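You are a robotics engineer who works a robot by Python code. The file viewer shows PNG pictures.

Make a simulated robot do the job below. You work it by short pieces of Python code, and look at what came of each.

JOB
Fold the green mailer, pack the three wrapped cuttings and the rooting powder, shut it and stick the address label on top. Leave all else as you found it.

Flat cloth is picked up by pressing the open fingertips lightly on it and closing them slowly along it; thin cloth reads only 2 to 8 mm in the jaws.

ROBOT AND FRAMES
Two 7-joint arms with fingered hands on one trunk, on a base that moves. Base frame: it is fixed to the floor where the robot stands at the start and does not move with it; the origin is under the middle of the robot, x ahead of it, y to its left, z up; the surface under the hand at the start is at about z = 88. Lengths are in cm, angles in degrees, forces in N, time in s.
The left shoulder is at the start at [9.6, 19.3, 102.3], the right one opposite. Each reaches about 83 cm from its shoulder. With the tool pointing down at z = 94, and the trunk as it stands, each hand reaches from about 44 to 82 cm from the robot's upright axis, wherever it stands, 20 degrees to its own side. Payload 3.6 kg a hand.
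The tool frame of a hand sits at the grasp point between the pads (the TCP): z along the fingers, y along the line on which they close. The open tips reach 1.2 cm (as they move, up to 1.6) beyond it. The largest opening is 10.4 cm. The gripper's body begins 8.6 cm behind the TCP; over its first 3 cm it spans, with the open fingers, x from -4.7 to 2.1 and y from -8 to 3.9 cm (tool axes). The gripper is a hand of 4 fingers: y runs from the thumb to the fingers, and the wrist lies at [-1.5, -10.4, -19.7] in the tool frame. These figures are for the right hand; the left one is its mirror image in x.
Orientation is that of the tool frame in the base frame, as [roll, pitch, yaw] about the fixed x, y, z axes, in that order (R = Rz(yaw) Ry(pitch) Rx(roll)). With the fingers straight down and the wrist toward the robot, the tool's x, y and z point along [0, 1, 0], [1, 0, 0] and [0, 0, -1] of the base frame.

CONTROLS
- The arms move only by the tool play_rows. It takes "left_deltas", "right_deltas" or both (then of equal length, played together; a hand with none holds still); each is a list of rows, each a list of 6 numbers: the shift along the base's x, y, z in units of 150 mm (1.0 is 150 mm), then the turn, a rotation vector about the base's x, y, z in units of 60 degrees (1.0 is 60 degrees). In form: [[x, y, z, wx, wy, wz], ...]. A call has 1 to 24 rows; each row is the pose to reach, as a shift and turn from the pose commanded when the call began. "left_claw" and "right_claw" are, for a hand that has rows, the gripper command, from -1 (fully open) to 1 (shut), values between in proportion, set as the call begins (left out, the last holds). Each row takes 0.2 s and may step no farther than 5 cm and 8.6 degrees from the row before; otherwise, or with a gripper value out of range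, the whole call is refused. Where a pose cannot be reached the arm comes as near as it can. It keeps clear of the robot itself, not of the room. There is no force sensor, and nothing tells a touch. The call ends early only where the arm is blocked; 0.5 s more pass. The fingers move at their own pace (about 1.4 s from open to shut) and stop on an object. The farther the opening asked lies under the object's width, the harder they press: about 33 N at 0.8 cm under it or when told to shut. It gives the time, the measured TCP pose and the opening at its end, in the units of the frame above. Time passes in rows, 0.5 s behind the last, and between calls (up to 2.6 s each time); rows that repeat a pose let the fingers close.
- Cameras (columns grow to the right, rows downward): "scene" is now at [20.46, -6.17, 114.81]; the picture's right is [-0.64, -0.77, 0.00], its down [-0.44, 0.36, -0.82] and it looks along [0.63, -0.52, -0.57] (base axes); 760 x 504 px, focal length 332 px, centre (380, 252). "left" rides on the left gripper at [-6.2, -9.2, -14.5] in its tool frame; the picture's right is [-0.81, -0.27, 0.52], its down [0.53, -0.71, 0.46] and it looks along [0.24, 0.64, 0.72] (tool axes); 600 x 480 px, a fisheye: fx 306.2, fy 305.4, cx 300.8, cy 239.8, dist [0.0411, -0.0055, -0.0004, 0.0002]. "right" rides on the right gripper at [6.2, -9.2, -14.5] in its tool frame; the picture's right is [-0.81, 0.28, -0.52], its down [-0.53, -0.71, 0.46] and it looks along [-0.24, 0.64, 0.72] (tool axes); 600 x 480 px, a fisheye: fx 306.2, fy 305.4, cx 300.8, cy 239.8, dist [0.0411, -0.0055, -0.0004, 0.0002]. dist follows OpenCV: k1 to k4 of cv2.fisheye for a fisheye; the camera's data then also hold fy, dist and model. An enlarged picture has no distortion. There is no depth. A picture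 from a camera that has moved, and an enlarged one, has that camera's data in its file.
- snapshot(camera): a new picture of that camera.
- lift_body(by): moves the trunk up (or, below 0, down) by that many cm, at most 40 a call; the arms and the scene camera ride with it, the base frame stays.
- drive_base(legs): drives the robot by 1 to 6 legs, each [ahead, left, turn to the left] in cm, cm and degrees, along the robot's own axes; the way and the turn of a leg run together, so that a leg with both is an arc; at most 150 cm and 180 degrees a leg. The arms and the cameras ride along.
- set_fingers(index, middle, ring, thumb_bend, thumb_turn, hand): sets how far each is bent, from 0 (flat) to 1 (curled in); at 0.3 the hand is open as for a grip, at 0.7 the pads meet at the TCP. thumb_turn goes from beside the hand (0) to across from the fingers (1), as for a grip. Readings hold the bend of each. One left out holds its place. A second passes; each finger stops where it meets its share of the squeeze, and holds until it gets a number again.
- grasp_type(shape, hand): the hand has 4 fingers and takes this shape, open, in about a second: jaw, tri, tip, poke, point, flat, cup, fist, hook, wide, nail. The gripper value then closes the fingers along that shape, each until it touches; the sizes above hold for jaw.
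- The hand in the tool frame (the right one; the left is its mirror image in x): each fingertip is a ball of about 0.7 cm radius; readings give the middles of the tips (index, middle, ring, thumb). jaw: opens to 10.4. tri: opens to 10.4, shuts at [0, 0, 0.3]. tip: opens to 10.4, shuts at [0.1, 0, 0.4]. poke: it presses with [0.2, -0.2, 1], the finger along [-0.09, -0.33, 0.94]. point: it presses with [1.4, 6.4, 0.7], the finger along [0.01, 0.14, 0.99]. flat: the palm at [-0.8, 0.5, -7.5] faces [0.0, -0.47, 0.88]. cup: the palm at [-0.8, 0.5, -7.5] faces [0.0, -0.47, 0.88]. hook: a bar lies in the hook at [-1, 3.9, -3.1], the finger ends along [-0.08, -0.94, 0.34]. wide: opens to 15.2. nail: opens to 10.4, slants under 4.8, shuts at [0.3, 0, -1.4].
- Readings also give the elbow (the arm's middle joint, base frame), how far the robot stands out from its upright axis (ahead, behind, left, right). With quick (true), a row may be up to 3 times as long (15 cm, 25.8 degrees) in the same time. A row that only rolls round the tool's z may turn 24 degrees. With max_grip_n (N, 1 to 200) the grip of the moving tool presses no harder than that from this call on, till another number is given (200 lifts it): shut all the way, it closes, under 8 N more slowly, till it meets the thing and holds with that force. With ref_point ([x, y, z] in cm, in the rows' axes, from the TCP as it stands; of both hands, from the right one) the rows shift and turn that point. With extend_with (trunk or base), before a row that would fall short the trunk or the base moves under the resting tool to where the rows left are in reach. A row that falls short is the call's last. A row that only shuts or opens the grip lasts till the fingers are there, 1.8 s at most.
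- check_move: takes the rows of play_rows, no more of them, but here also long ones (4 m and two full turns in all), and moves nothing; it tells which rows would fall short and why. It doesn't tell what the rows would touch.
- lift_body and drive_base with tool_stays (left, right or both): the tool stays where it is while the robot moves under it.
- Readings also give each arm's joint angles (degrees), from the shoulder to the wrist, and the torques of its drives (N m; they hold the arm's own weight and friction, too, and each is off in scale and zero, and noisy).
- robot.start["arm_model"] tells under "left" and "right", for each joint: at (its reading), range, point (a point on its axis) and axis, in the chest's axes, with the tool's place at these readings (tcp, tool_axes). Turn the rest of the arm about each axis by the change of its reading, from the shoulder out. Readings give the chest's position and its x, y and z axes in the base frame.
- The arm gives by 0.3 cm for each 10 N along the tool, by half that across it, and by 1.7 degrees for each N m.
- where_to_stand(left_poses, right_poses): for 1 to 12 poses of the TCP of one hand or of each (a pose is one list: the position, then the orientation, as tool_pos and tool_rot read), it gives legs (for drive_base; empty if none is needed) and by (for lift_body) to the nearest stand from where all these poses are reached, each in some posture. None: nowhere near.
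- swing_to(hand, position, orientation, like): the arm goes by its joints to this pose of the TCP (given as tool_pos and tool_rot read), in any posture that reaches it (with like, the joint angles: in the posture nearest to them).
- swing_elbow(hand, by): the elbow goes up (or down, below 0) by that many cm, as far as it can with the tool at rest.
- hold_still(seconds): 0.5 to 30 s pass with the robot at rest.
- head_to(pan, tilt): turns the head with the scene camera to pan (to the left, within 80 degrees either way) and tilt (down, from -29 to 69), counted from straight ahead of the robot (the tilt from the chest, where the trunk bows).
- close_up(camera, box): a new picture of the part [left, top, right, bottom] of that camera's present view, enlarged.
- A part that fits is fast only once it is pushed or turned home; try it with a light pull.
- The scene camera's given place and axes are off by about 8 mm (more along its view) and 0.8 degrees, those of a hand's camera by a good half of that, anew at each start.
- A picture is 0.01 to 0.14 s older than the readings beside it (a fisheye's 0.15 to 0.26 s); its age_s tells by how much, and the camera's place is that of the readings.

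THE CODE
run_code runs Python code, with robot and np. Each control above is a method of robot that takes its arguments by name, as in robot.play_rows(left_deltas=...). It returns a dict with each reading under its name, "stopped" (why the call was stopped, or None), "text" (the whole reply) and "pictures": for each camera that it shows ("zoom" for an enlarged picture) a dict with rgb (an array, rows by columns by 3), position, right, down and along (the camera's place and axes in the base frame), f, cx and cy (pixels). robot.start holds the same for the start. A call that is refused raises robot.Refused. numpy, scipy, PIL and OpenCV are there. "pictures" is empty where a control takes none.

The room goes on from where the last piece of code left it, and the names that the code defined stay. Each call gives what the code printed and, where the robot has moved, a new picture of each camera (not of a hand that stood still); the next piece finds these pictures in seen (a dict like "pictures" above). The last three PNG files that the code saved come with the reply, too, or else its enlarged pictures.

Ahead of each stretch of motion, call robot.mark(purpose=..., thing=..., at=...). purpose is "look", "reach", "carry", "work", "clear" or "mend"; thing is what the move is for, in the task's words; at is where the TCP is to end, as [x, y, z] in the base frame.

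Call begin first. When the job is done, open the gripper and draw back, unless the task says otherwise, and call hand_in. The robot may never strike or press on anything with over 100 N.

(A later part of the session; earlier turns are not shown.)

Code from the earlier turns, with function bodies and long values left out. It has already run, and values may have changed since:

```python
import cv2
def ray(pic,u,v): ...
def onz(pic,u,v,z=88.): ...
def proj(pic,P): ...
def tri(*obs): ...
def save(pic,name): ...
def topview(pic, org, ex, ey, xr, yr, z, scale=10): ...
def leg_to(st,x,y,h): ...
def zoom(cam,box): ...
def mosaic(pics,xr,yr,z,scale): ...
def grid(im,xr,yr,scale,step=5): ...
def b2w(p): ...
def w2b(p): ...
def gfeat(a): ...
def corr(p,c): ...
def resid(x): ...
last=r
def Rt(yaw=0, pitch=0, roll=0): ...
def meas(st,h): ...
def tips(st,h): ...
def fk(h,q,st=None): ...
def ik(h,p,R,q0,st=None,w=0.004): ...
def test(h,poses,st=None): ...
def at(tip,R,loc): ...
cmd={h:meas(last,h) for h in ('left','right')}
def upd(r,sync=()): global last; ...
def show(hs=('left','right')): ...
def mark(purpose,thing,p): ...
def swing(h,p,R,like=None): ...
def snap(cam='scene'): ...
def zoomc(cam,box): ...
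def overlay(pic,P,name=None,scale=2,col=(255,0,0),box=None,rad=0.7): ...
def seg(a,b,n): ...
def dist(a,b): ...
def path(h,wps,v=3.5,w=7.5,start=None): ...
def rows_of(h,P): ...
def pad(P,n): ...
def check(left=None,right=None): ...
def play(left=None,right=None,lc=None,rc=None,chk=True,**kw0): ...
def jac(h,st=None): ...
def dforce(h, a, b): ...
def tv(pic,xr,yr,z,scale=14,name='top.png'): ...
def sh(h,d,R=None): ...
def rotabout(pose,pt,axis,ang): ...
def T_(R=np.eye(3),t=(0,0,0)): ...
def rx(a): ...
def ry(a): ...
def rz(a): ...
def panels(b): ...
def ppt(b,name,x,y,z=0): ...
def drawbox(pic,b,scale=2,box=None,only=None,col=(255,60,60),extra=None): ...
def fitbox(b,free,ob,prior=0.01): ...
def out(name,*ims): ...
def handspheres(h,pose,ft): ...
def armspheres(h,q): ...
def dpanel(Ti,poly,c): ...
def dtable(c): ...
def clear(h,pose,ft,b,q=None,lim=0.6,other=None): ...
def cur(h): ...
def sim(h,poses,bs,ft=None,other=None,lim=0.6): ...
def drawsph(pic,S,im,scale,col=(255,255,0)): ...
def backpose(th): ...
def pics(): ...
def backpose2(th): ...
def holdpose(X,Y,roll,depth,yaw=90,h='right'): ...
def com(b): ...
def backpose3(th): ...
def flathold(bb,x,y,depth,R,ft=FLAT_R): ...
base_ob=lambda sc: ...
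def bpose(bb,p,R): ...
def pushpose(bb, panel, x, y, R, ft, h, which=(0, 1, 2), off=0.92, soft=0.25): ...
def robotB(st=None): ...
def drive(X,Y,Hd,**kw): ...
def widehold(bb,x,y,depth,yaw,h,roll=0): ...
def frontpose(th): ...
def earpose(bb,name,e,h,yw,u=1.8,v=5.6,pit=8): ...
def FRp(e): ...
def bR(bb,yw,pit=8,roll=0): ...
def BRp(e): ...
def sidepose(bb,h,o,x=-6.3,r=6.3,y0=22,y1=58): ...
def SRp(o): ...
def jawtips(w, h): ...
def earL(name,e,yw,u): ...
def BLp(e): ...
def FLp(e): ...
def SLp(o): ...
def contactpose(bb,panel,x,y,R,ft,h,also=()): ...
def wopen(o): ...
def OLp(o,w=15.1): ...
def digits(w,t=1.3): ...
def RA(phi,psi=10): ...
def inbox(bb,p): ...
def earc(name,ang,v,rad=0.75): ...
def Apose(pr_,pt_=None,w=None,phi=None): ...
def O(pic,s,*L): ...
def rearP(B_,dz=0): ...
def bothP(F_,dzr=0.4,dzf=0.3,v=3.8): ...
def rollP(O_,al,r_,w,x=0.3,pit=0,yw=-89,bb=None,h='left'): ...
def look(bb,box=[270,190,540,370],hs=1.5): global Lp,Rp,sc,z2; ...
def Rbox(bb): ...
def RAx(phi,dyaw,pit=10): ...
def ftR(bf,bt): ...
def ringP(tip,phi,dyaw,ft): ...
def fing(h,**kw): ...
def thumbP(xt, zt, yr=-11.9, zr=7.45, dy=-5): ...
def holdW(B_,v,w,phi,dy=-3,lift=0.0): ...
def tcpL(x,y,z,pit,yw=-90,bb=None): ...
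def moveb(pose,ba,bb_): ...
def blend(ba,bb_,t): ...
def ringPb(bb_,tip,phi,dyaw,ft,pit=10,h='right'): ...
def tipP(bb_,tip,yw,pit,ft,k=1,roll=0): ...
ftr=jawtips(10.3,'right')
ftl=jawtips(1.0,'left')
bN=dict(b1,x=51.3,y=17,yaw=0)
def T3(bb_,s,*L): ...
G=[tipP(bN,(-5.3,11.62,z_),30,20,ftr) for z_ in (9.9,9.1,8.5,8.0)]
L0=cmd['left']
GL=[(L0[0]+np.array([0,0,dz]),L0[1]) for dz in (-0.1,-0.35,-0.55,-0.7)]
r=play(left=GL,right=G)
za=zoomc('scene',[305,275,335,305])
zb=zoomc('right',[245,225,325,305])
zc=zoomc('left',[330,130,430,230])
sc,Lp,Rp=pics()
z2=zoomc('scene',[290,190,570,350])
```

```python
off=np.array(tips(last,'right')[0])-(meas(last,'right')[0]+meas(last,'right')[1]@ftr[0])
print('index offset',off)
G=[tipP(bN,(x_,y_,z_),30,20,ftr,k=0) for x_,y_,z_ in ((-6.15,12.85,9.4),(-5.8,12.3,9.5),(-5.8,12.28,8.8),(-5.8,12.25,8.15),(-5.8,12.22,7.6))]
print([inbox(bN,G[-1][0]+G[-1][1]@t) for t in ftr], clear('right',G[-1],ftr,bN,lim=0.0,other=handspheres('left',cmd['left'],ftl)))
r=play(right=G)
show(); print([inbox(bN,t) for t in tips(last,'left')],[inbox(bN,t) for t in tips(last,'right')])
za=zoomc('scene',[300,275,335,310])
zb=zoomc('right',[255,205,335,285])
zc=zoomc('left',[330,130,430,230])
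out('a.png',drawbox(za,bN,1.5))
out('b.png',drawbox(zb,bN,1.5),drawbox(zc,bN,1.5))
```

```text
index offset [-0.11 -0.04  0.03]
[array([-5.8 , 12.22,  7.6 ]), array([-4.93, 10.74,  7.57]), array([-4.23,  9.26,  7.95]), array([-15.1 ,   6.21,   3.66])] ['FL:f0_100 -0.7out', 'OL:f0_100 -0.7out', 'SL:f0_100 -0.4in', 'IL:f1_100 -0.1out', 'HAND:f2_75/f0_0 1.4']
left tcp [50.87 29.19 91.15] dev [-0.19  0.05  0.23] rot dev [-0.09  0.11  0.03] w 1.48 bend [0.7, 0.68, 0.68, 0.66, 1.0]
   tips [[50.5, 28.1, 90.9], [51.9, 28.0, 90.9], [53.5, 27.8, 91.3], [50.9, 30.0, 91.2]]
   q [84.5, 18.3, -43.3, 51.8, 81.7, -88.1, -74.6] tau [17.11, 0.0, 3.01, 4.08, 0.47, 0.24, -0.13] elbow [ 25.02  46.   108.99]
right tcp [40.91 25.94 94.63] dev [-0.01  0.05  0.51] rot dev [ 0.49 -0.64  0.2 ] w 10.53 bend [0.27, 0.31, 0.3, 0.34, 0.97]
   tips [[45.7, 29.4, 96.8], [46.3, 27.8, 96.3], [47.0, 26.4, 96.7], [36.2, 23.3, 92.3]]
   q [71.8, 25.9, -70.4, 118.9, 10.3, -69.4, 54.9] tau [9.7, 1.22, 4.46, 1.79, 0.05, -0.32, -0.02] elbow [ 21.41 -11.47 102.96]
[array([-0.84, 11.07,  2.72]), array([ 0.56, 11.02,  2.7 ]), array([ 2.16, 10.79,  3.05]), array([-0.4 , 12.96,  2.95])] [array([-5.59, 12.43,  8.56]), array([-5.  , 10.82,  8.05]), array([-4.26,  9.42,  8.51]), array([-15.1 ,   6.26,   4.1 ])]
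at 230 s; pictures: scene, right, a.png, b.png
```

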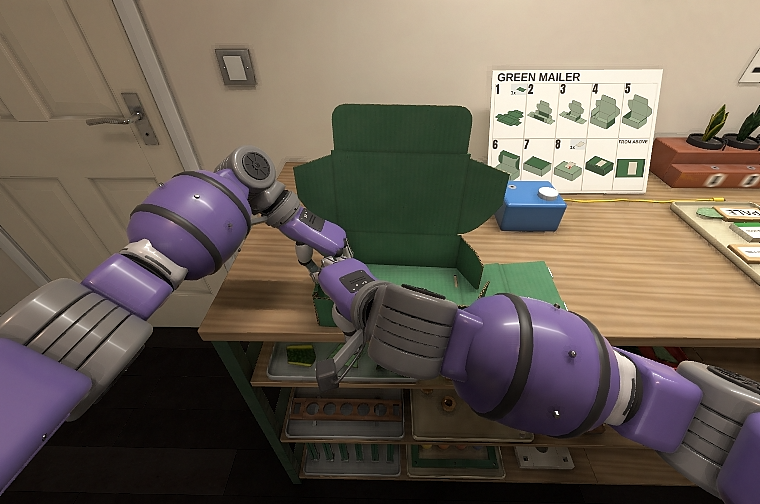

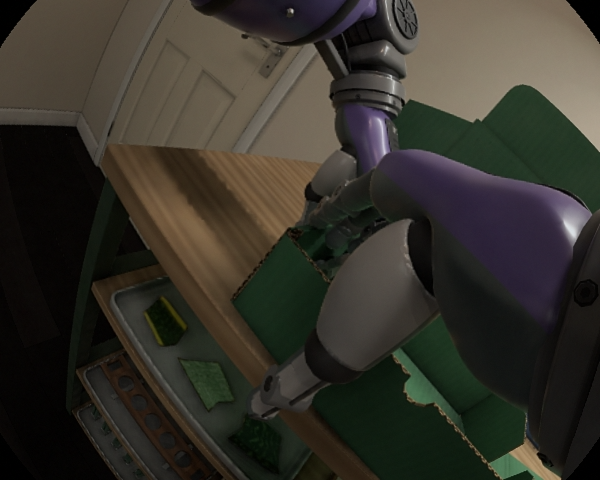

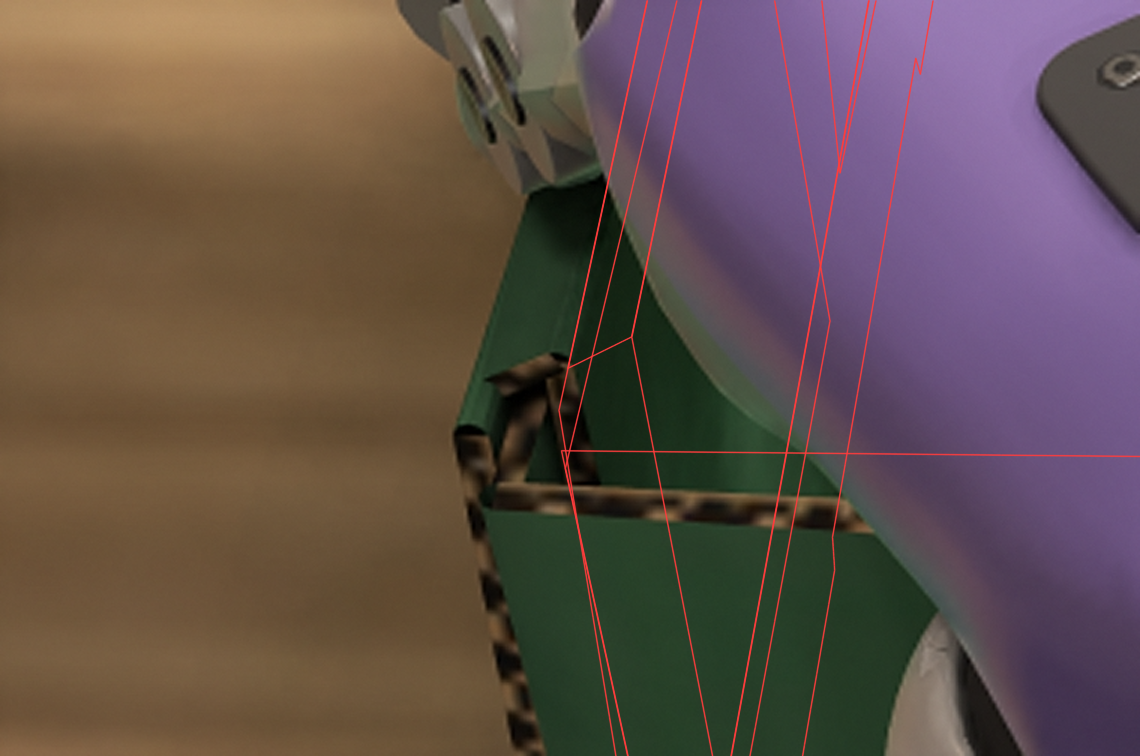

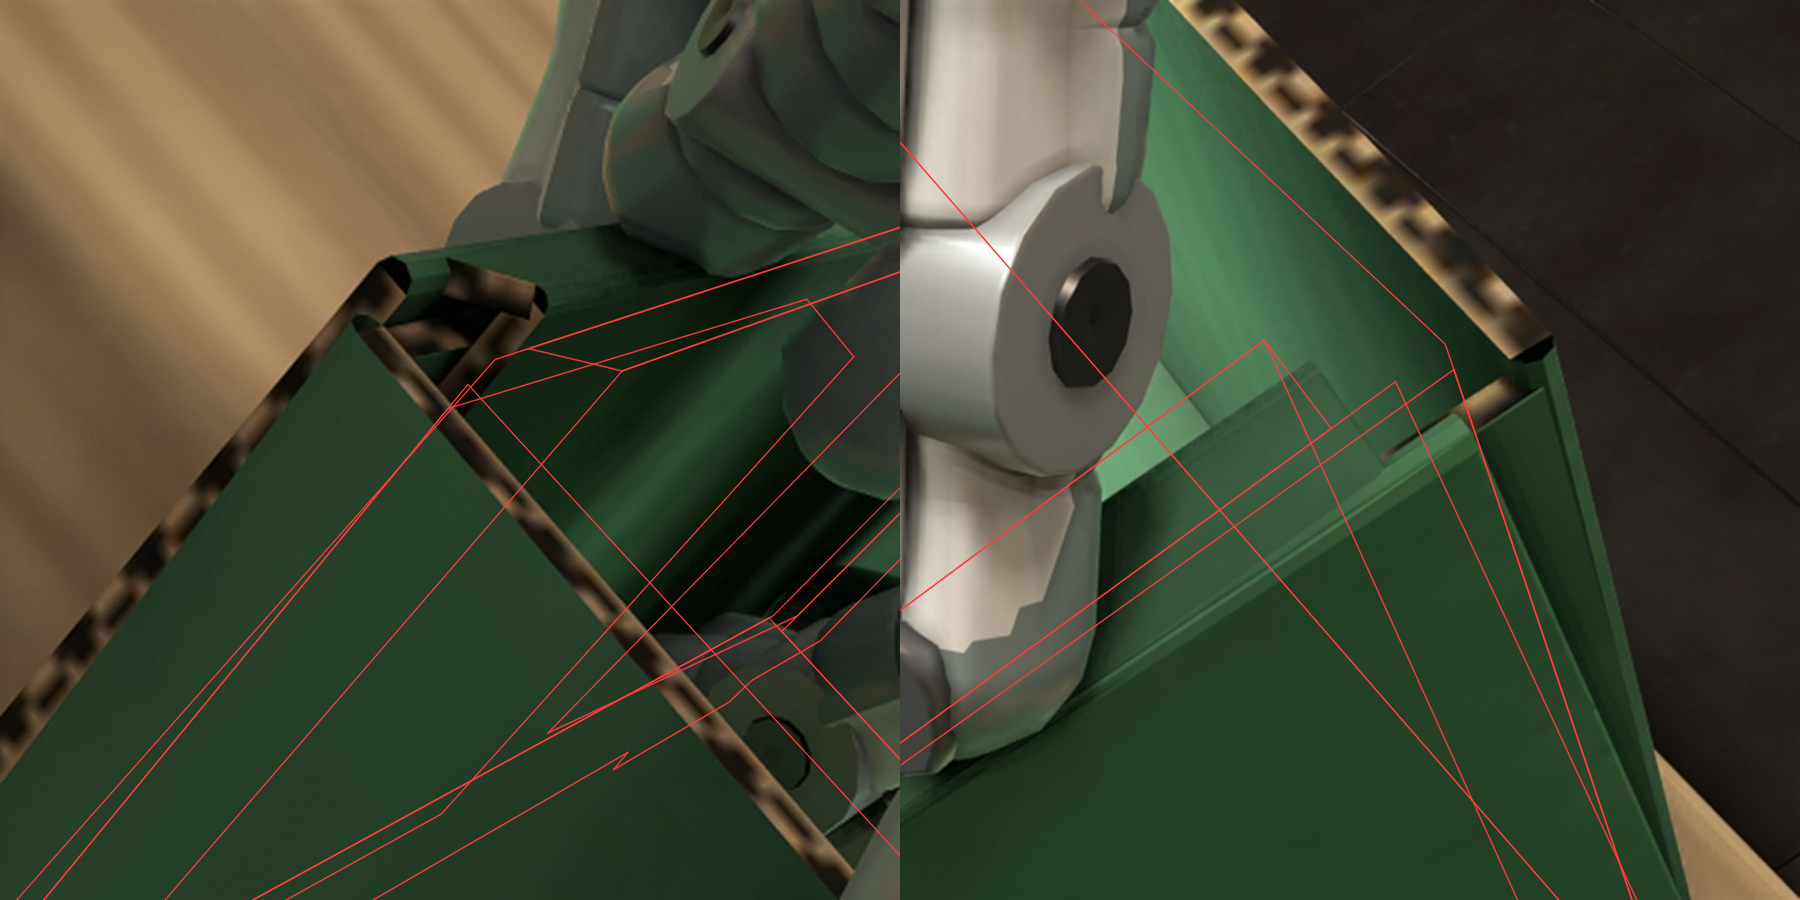

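```python
print('ridge',T3(bN,1.5,(za,558,357),(zb,540,294),(zc,412,365)))
print('outer top',T3(bN,1.5,(za,471,431),(zb,396,263),(zc,565,422)))
print('front top',T3(bN,1.5,(za,490,497),(zb,365,322),(zc,630,340)))
print(last['right_fingertips'])
```

```text
ridge (array([-7.74, 12.08,  8.22]), array([0.07, 0.09, 0.11]))
outer top (array([-8.15, 12.7 ,  7.88]), array([0.08, 0.11, 0.1 ]))
front top (array([-8.69, 12.46,  7.79]), array([0.07, 0.1 , 0.12]))
[[0.61, 6.28, 0.09], [-1.08, 5.82, 0.45], [-2.66, 5.92, 0.0], [0.05, -5.89, 0.23]]
at 230 s; pictures: none, as the robot has not moved
```

```python
G=[tipP(bN,(x_,y_,z_),yw,17,ftr,k=0) for x_,y_,z_,yw in ((-5.8,12.2,9.2,28),(-5.9,11.8,9.5,22),(-5.9,11.8,8.8,20),(-5.9,11.78,8.1,20),(-5.9,11.75,7.5,20),(-5.9,11.72,7.1,20))]
print([inbox(bN,G[-1][0]+G[-1][1]@t) for t in ftr], clear('right',G[-1],ftr,bN,lim=0.0,other=handspheres('left',cmd['left'],ftl)))
GL=[sh('left',[0,0,dz]) for dz in (0,0,0,-0.1,-0.2,-0.3)]
r=play(left=GL,lc=1,max_grip_n=13,right=G)
show(); print([inbox(bN,t) for t in tips(last,'left')],[inbox(bN,t) for t in tips(last,'right')])
za=zoomc('scene',[300,275,335,310])
zb=zoomc('right',[235,205,335,305])
zc=zoomc('left',[330,130,430,230])
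out('a.png',drawbox(za,bN,1.5))
out('b.png',drawbox(zb,bN,1.5),drawbox(zc,bN,1.5))
```

```text
[array([-5.9 , 11.72,  7.1 ]), array([-5.3 , 10.11,  7.07]), array([-4.86,  8.54,  7.45]), array([-16.28,   7.36,   3.74])] ['FL:f0_100 -0.5in', 'OL:f0_100 -0.4in', 'IL:f0_100 -0.6in', 'HAND:f2_100/f0_25 2.0']
left tcp [51.   29.11 91.01] dev [-0.07 -0.03  0.39] rot dev [-0.11 -0.19  0.13] w 1.36 bend [0.7, 0.69, 0.68, 0.66, 1.0]
   tips [[50.4, 28.1, 90.9], [52.0, 27.9, 90.8], [53.8, 27.8, 91.1], [51.1, 30.1, 90.8]]
   q [84.3, 18.2, -43.2, 51.7, 81.6, -87.7, -74.8] tau [13.22, -0.02, 1.66, 3.12, 0.14, -0.42, -0.1] elbow [ 25.3   46.18 108.53]
right tcp [40.16 26.36 94.64] dev [-0.09  0.15  0.73] rot dev [ 0.83 -1.4   0.3 ] w 10.55 bend [0.28, 0.31, 0.3, 0.34, 0.97]
   tips [[45.6, 29.0, 96.6], [45.8, 27.3, 96.1], [46.3, 25.8, 96.5], [35.0, 24.5, 92.5]]
   q [71.9, 20.2, -71.6, 118.6, 5.5, -82.6, 62.1] tau [8.02, 0.74, 3.05, -0.01, 0.68, -0.35, -0.07] elbow [ 22.12  -8.24 102.55]
[array([-0.95, 11.07,  2.65]), array([ 0.69, 10.94,  2.57]), array([ 2.49, 10.8 ,  2.86]), array([-0.22, 13.14,  2.54])] [array([-5.73, 11.99,  8.35]), array([-5.46, 10.3 ,  7.84]), array([-4.96,  8.8 ,  8.29]), array([-16.33,   7.5 ,   4.32])]
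at 232 s; pictures: scene, right, a.png, b.png
```

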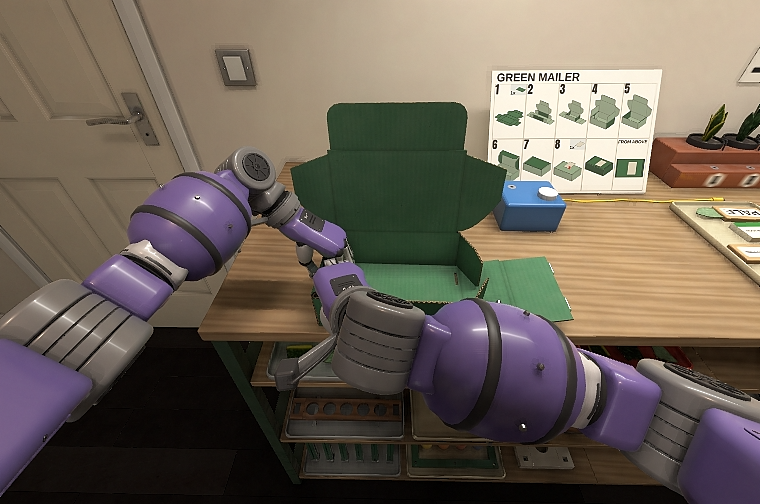

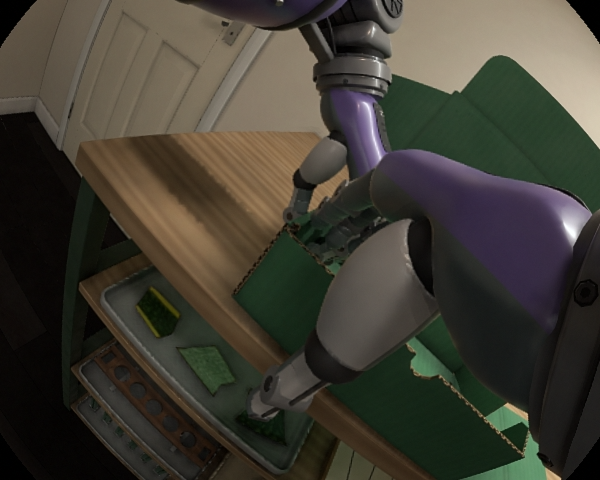

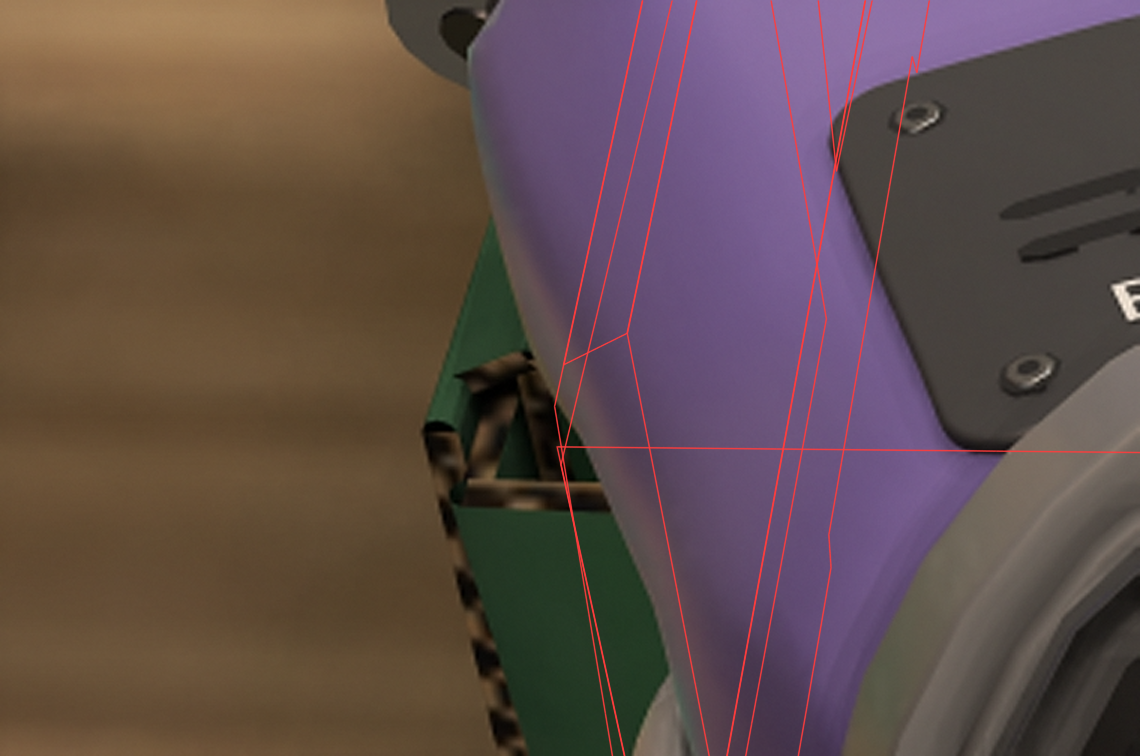

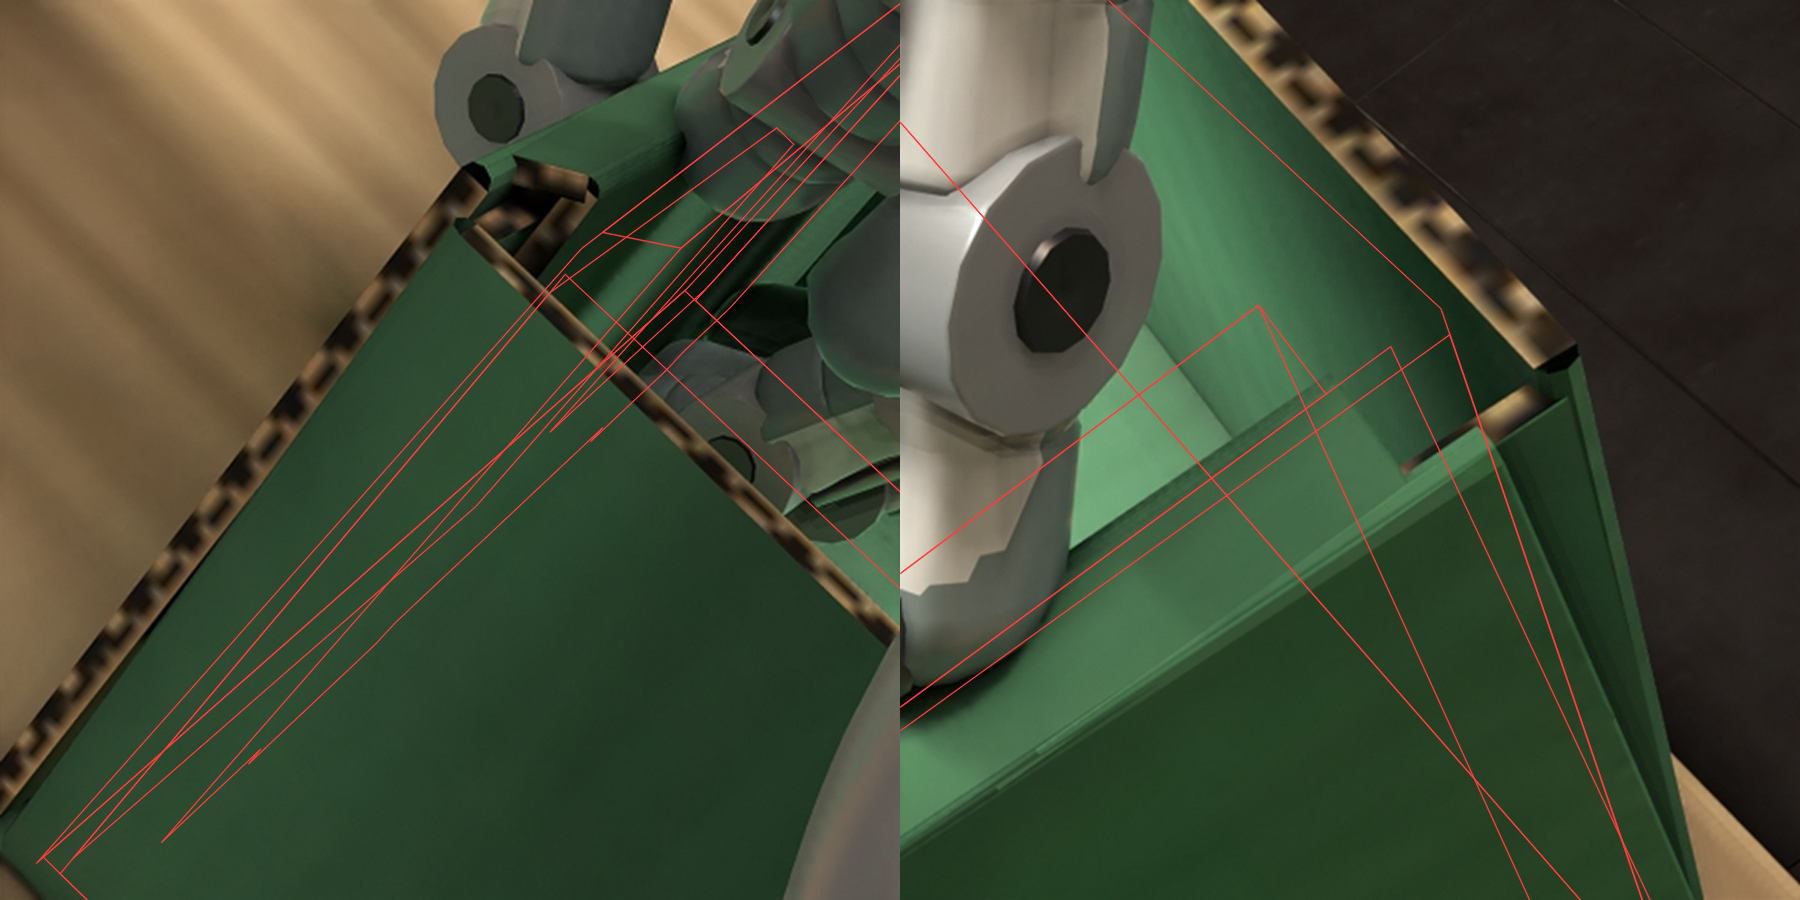

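```python
print('ridge',T3(bN,1.5,(za,528,354),(zb,594,184),(zc,433,377)))
print('outer top',T3(bN,1.5,(za,440,427),(zb,480,170),(zc,580,437)))
print('front top',T3(bN,1.5,(za,460,495),(zb,464,224),(zc,655,350)))
print(r['text'])
z3=zoomc('scene',[440,255,480,295]); z4=zoomc('scene',[530,255,590,325])
out('a.png',cv2.resize(z3['rgb'],None,fx=1.2,fy=1.2),cv2.resize(z4['rgb'],None,fx=1.2,fy=1.2))
```

```text
ridge (array([-7.66, 12.28,  8.09]), array([0.05, 0.04, 0.04]))
outer top (array([-8.04, 12.9 ,  7.75]), array([0.06, 0.06, 0.05]))
front top (array([-8.62, 12.67,  7.67]), array([0.06, 0.06, 0.06]))
t: 231.9
left_tool_pos: [54.9, -20.84, 91.01]
left_tool_rot: [179.9, -0.2, -54.3]
left_grip_width: 1.36
left_shape: wide
left_bend: [0.7, 0.69, 0.68, 0.66, 1.0]
left_fingertips: [[-0.58, 1.08, 0.14], [1.06, 1.1, 0.23], [2.87, 1.12, -0.06], [0.01, -1.04, 0.25]]
left_joint angles: [84.3, 18.2, -43.2, 51.7, 81.6, -87.7, -74.8]
left_joint torques: [13.22, -0.02, 1.66, 3.12, 0.14, -0.42, -0.1]
left_elbow: [51.73, 9.85, 108.53]
right_tool_pos: [45.88, -14.22, 94.64]
right_tool_rot: [161.4, -0.3, 59.8]
right_grip_width: 10.55
right_shape: wide
right_bend: [0.28, 0.31, 0.3, 0.34, 0.97]
right_fingertips: [[0.6, 6.29, 0.08], [-1.08, 5.82, 0.45], [-2.66, 5.92, 0.0], [0.05, -5.89, 0.23]]
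right_joint angles: [71.9, 20.2, -71.6, 118.6, 5.5, -82.6, 62.1]
right_joint torques: [8.02, 0.74, 3.05, -0.01, 0.68, -0.35, -0.07]
right_elbow: [7.71, -22.31, 102.55]
left joints allow a turn about the tool's z of: [20.0, -120.0]
right joints allow a turn about the tool's z of: [50.0, -240.0]
trunk travel left (down, up): [-44.8, 8.9]
robot x, y, heading: [9.18, 17.21, -49.1]
stands out: [65.8, 26.0, 34.6, 33.8]
chest position: [11.81, 14.62, 122.61]
chest axes: [[0.5988, -0.6956, -0.3969], [0.758, 0.6523, 0.0004], [0.2586, -0.3011, 0.9178]]
head pan, tilt: [-0.1, 40.0]
at 232 s; pictures: a.png
```

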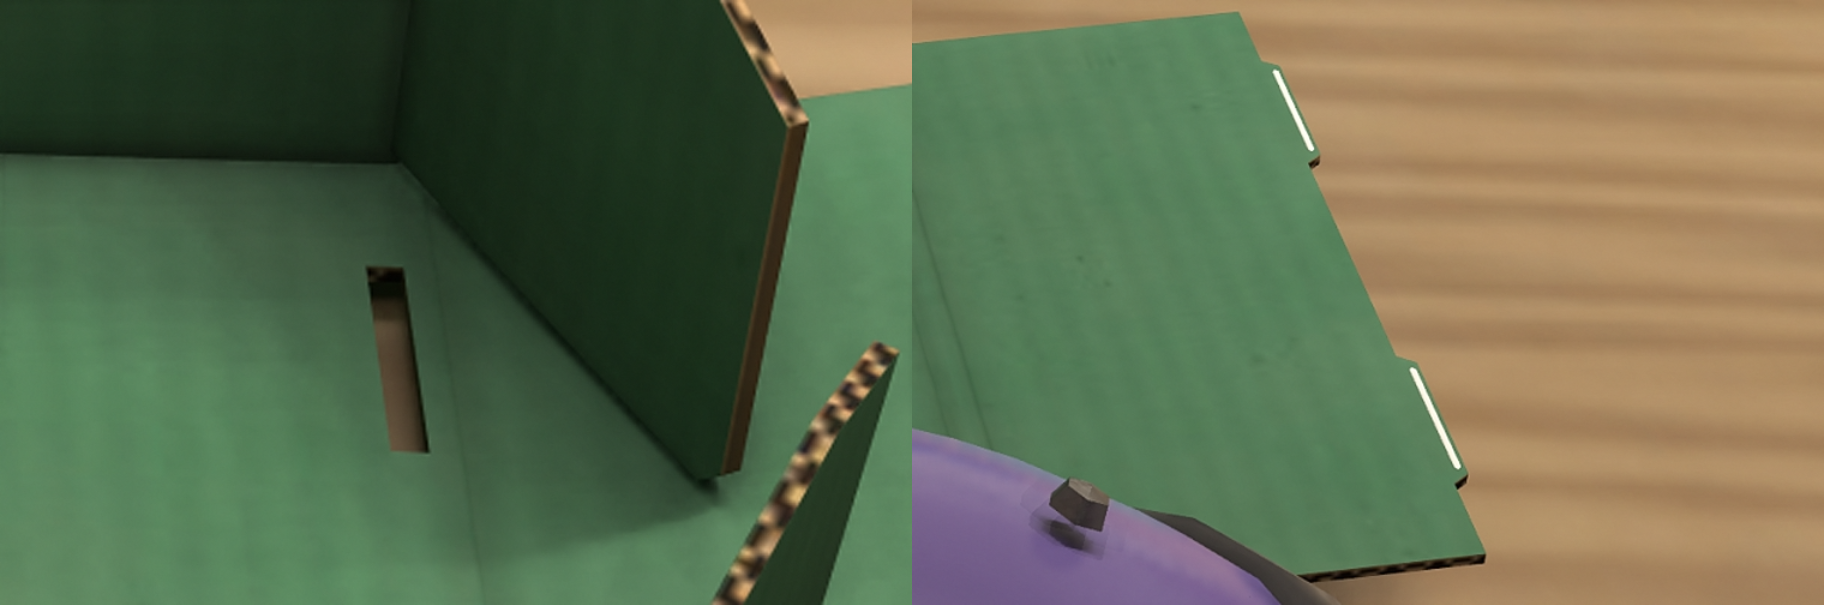

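```python
sc,Lp,Rp=pics()
z2=zoomc('scene',[290,95,590,330])
bb=dict(bN,x=bN['x']-0.5,y=bN['y']+0.3,yaw=-2.5,B=84,F=85.5,OR=6)
out('a.png',drawbox(z2,bb,2)); out('b.png',drawbox(Lp,bb,1.5),drawbox(Rp,bb,1.5))
```

```text
at 232 s; pictures: a.png, b.png
```

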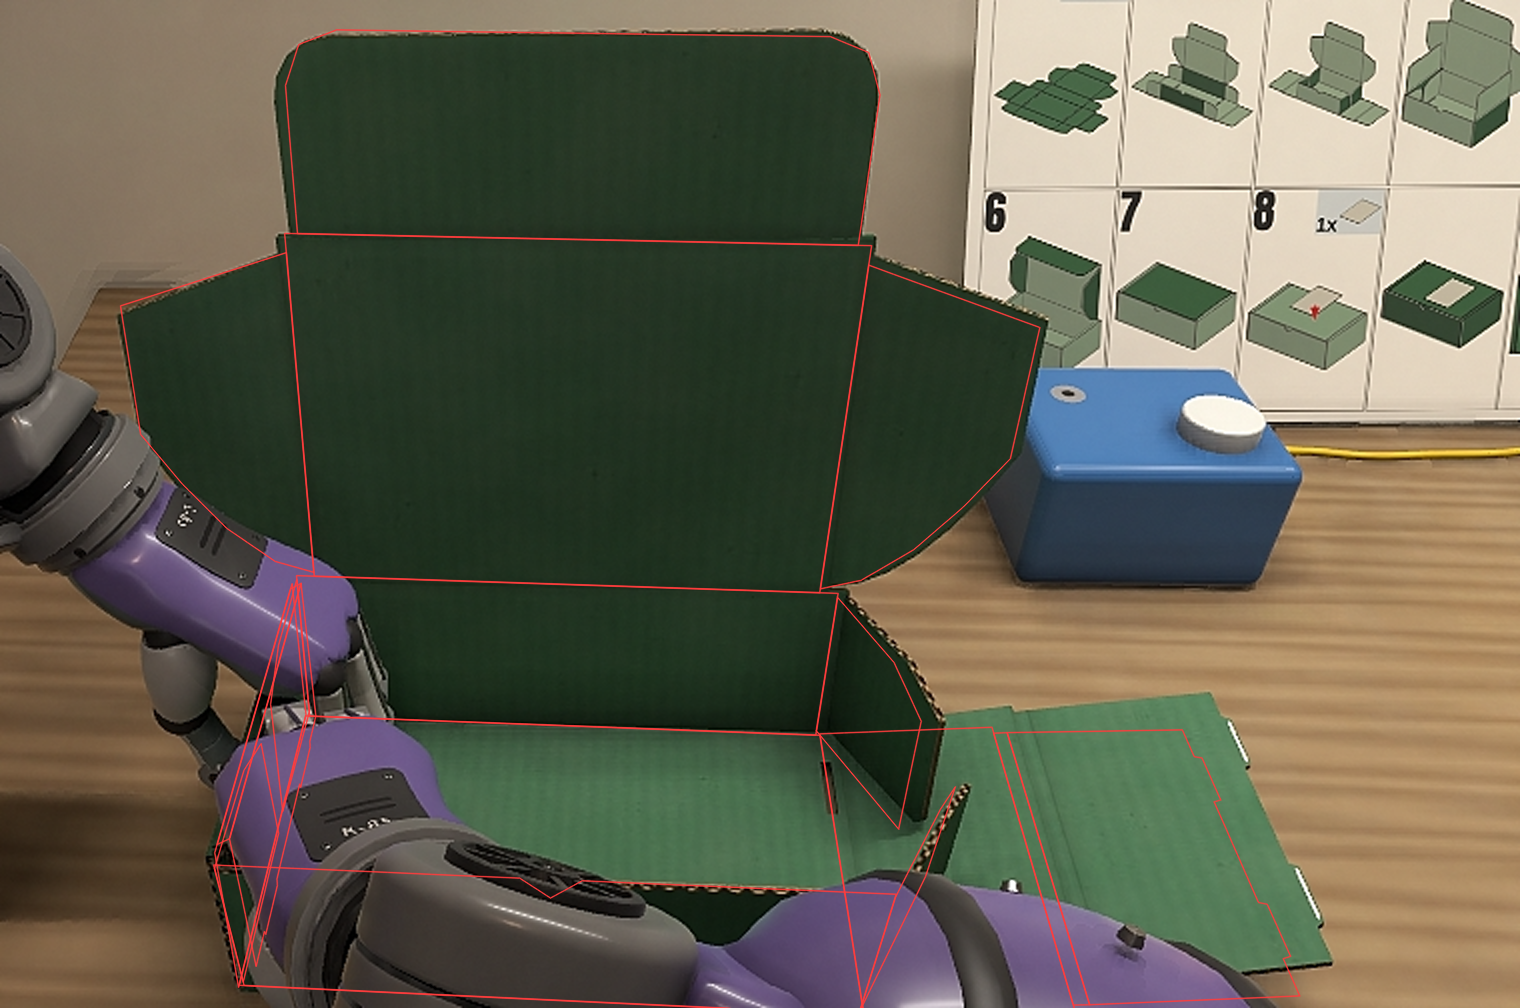

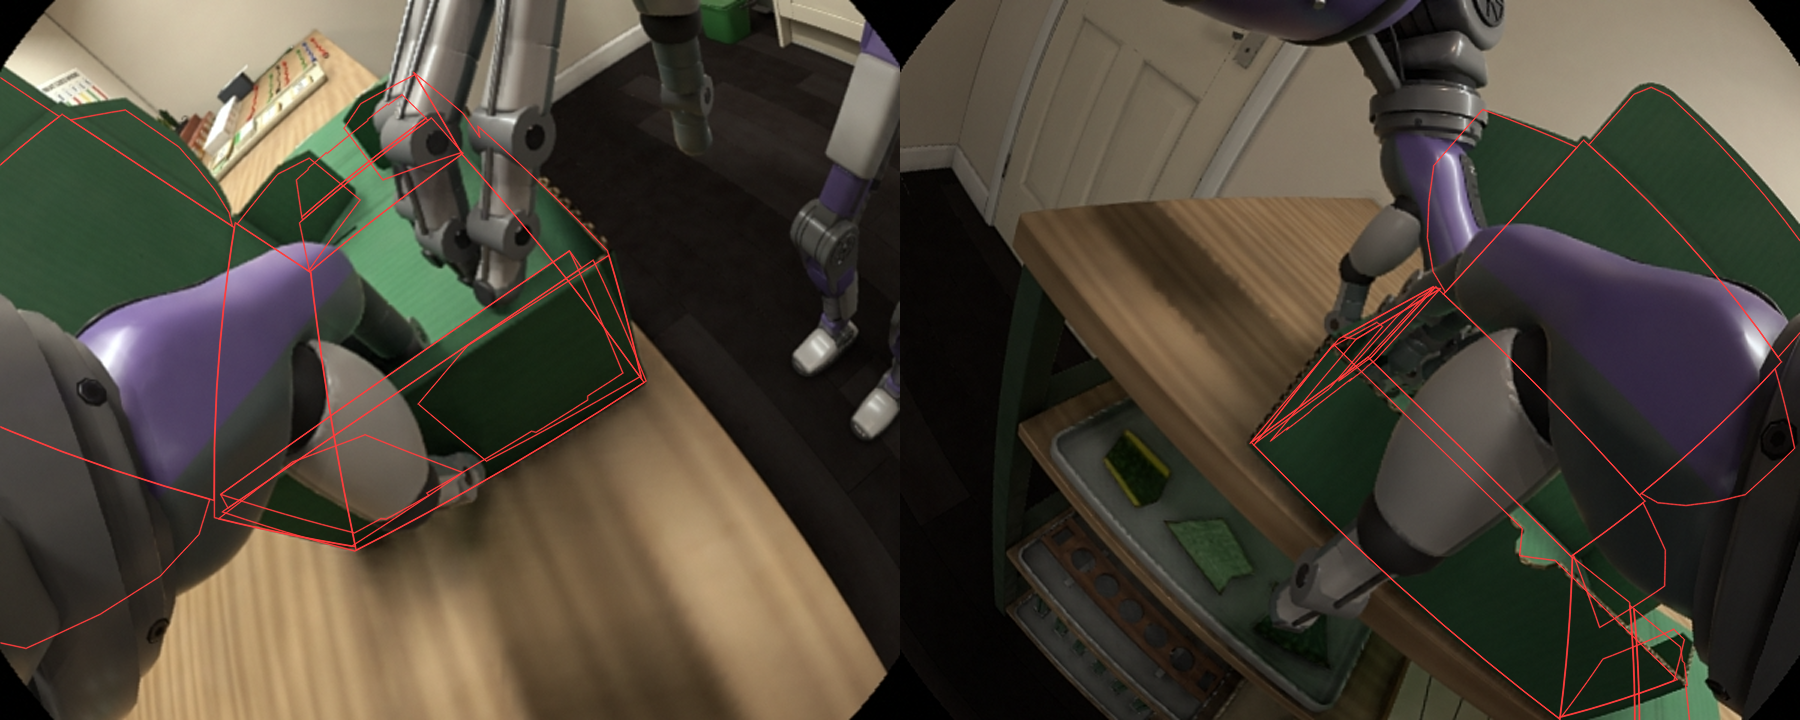

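```python
ob=O(z2,2,('lid',15.35,11.2,277,236),('lid',15.35,-11.2,875,236),('DL',12.3,6.9,119,310),('DR',12.3,-6.9,1047,320),('B',7.8,-12,843,592),('base',7.9,-12.2,822,730),('IR',7.35,-7.65,1211,693),('IR',-7.35,-7.65,1331,962),('OR',8,-7.85,1011,708),('BR',6.05,-7.4,938,722),('BR',.3,-7.4,917,820),('FR',-6.05,-7.4,960,785))
ob+=O(Rp,1.5,('F',-7.8,-12,786,680),('base',-7.9,-12.2,662,713),('base',-7.9,12.2,352,442),('DL',12.3,6.9,583,110),('lid',15.35,11.2,684,139))
ob+=O(Lp,1.5,('DR',12.3,-6.9,127,98),('lid',15.35,-11.2,68,104),('base',-7.9,12.2,645,384),('base',7.9,12.2,356,551))
ob+=[(za,'F',-7.8,12,(460/1.5,487/1.5))]
b2=fitbox(bb,['x','y','z','yaw','roll','tilt','F','B','FR','BR','OR'],ob)
out('a.png',drawbox(z2,b2,2)); out('b.png',drawbox(Lp,b2,1.5),drawbox(Rp,b2,1.5))
```

```text
{'x': 50.66, 'y': 17.15, 'z': 88.37, 'yaw': -3.47, 'roll': -0.9, 'tilt': -0.06, 'F': 85.27, 'B': 85.0, 'FR': 62.04, 'BR': 63.99, 'OR': 13.77} res [1.  1.8 0.2 1.2 0.2 1.5 2.4 2.5 2.1 0.5 1.7 0.3 2.9 6.2 0.4 1.6 1.1 0.7 3.8 2.6 4.6 1.4]
at 232 s; pictures: a.png, b.png
```

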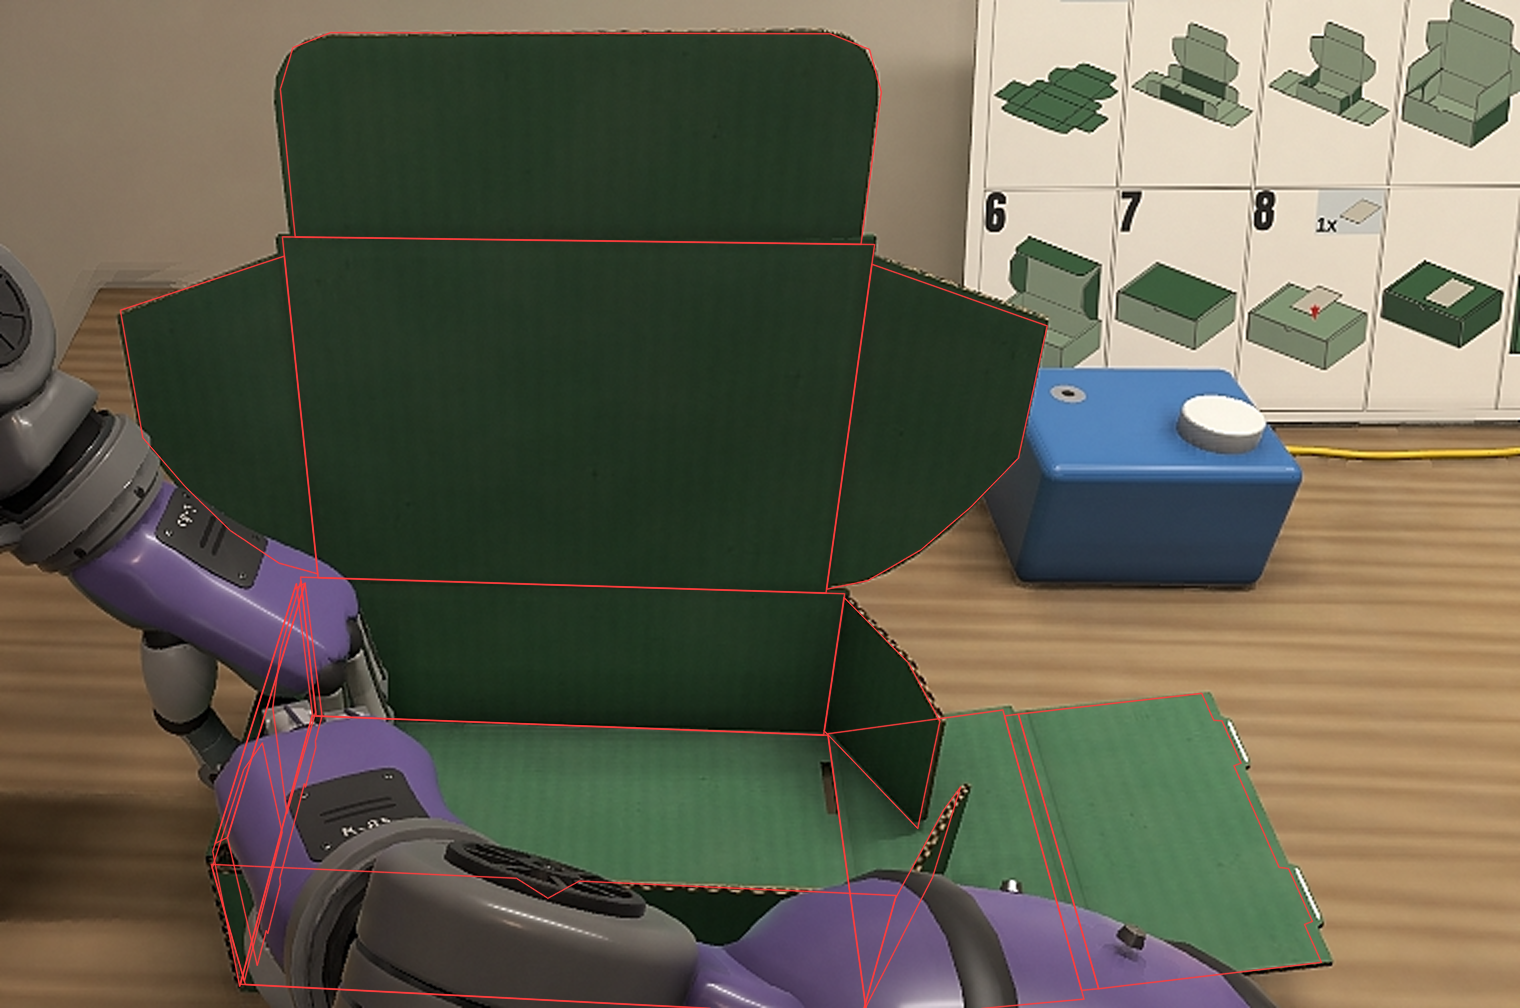

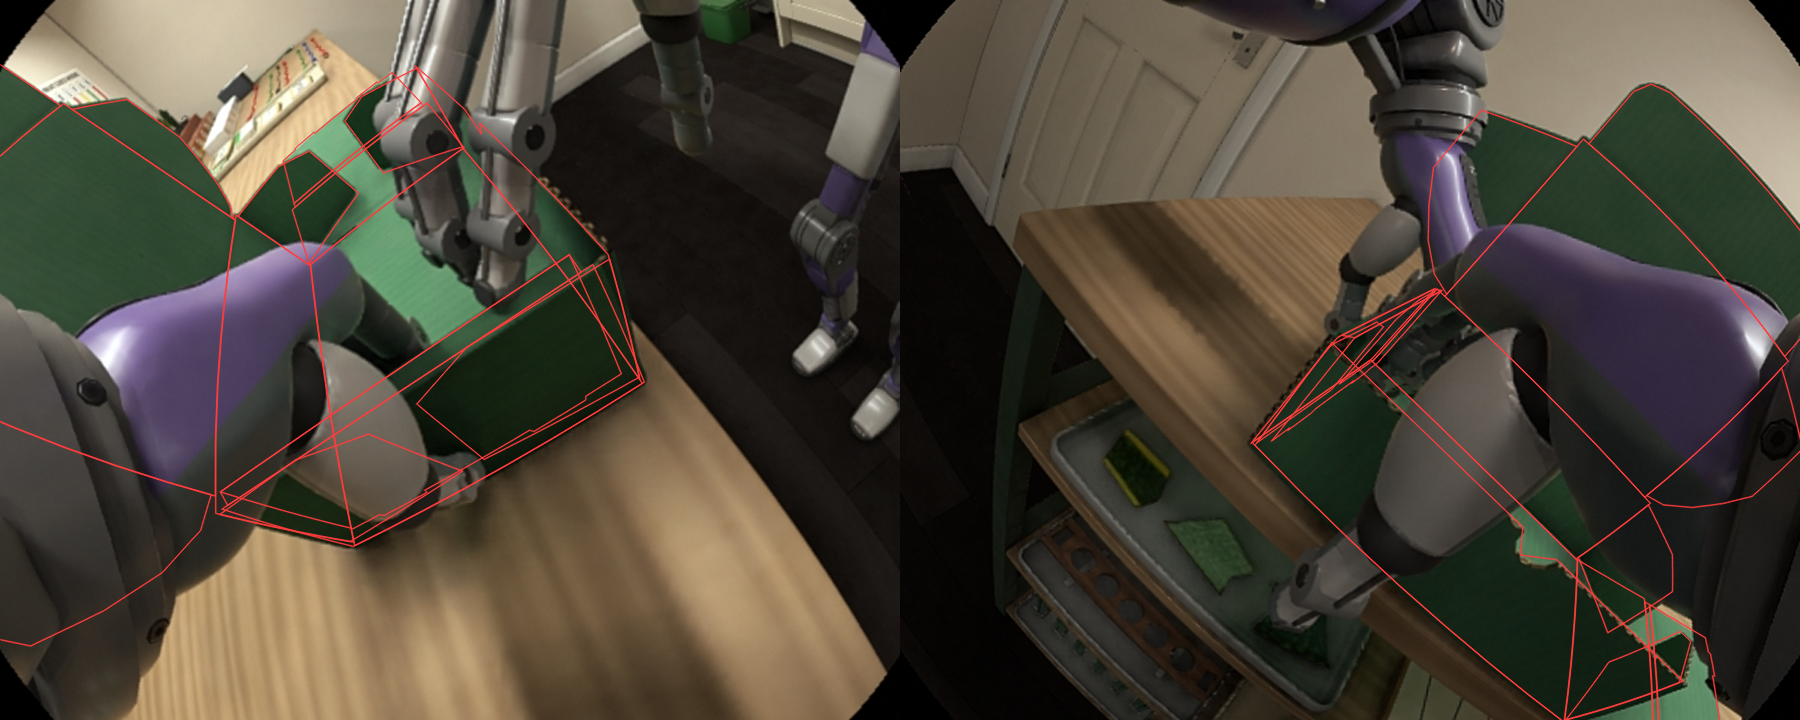

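```python
b1=dict(b2,z=88.22,roll=0,tilt=0)
HV=(ppt(b1,'base',-2.0,-17.5,12.5),bR(b1,68,5))
up1=sh('right',[-0.3,-0.6,3.8])
PR=path('right',[up1,(ppt(b1,'base',-6,-3,14),bR(b1,45,10)),HV]); print(len(PR))
oth=handspheres('left',cmd['left'],ftl)
sim('right',PR[::2]+[PR[-1]],[b1]*20,ft=ftr,other=oth,lim=1.0)
mark('reach','right ears of the mailer',HV[0])
r=play(right=PR,left=[sh('left',[0,0,0.3])])
show()
sc,Lp,Rp=pics()
t=ppt(b1,'base',3,11.6,1.0); u,v=proj(Rp,b2w(t))[:2] if np.ndim(proj(Rp,b2w(t)))==1 else proj(Rp,b2w(t))[0]
print(u,v)
zb=zoomc('right',[int(u-45),int(v-45),int(u+45),int(v+45)])
za=zoomc('scene',[305,235,375,325])
out('a.png',cv2.resize(za['rgb'],None,fx=1.5,fy=1.5))
out('b.png',cv2.resize(zb['rgb'],None,fx=1.5,fy=1.5))
```

```text
11
0 [40.1 25.9 95.8] e0.0 [ 76  21 -72 120  10 -85  63] ['FL:f0_100 1.0in', 'OL:f0_100 0.9in', 'SL:f0_100 0.3out', 'IL:f0_100 0.2out', 'HAND:f2_100/f0_0 2.2']
1 [41.1 22.8 98.8] e0.0 [ 82  29 -71 122  23 -80  59] ['HAND:f0_100/palm 2.7']
2 [ 43.4  17.3 101.1] e0.0 [ 87  40 -66 119  45 -66  40] []
3 [ 45.1  11.6 101.9] e0.0 [ 88  48 -62 112  66 -59  15] []
4 [ 46.4   5.7 101.3] e0.0 [ 87  53 -58 103  84 -60 -12] []
5 [ 47.6  -0.2 100.7] e0.0 [ 86  53 -54  90  97 -68 -36] []
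6 [ 47.6  -0.2 100.7] e0.0 [ 86  53 -55  90  97 -67 -36] []
left tcp [51.02 29.09 91.05] dev [-0.04 -0.05  0.13] rot dev [-0.11 -0.09  0.03] w 1.3 bend [0.7, 0.68, 0.68, 0.66, 1.0]
   tips [[50.3, 28.1, 90.8], [52.0, 27.9, 90.8], [53.8, 27.8, 91.1], [51.1, 30.0, 90.8]]
   q [84.3, 18.3, -43.1, 52.1, 81.7, -88.0, -74.4] tau [16.39, 1.36, 2.92, 3.2, -0.03, -0.32, -0.18] elbow [ 25.38  46.16 108.93]
right tcp [ 47.75  -0.23 100.69] dev [ 0.14 -0.03 -0.03] rot dev [ 0.18 -0.09 -0.13] w 9.85 bend [0.31, 0.31, 0.3, 0.34, 0.97]
   tips [[49.7, 5.3, 101.0], [51.2, 4.6, 100.8], [52.7, 3.9, 101.2], [45.2, -5.5, 99.9]]
   q [83.8, 52.6, -50.7, 90.6, 95.5, -69.0, -35.1] tau [15.24, 3.11, 7.6, 2.35, 0.36, 0.58, 0.06] elbow [ 17.97 -24.14 113.38]
269.07496781001373 148.40029733509783
at 235 s; pictures: scene, right, a.png, b.png
```

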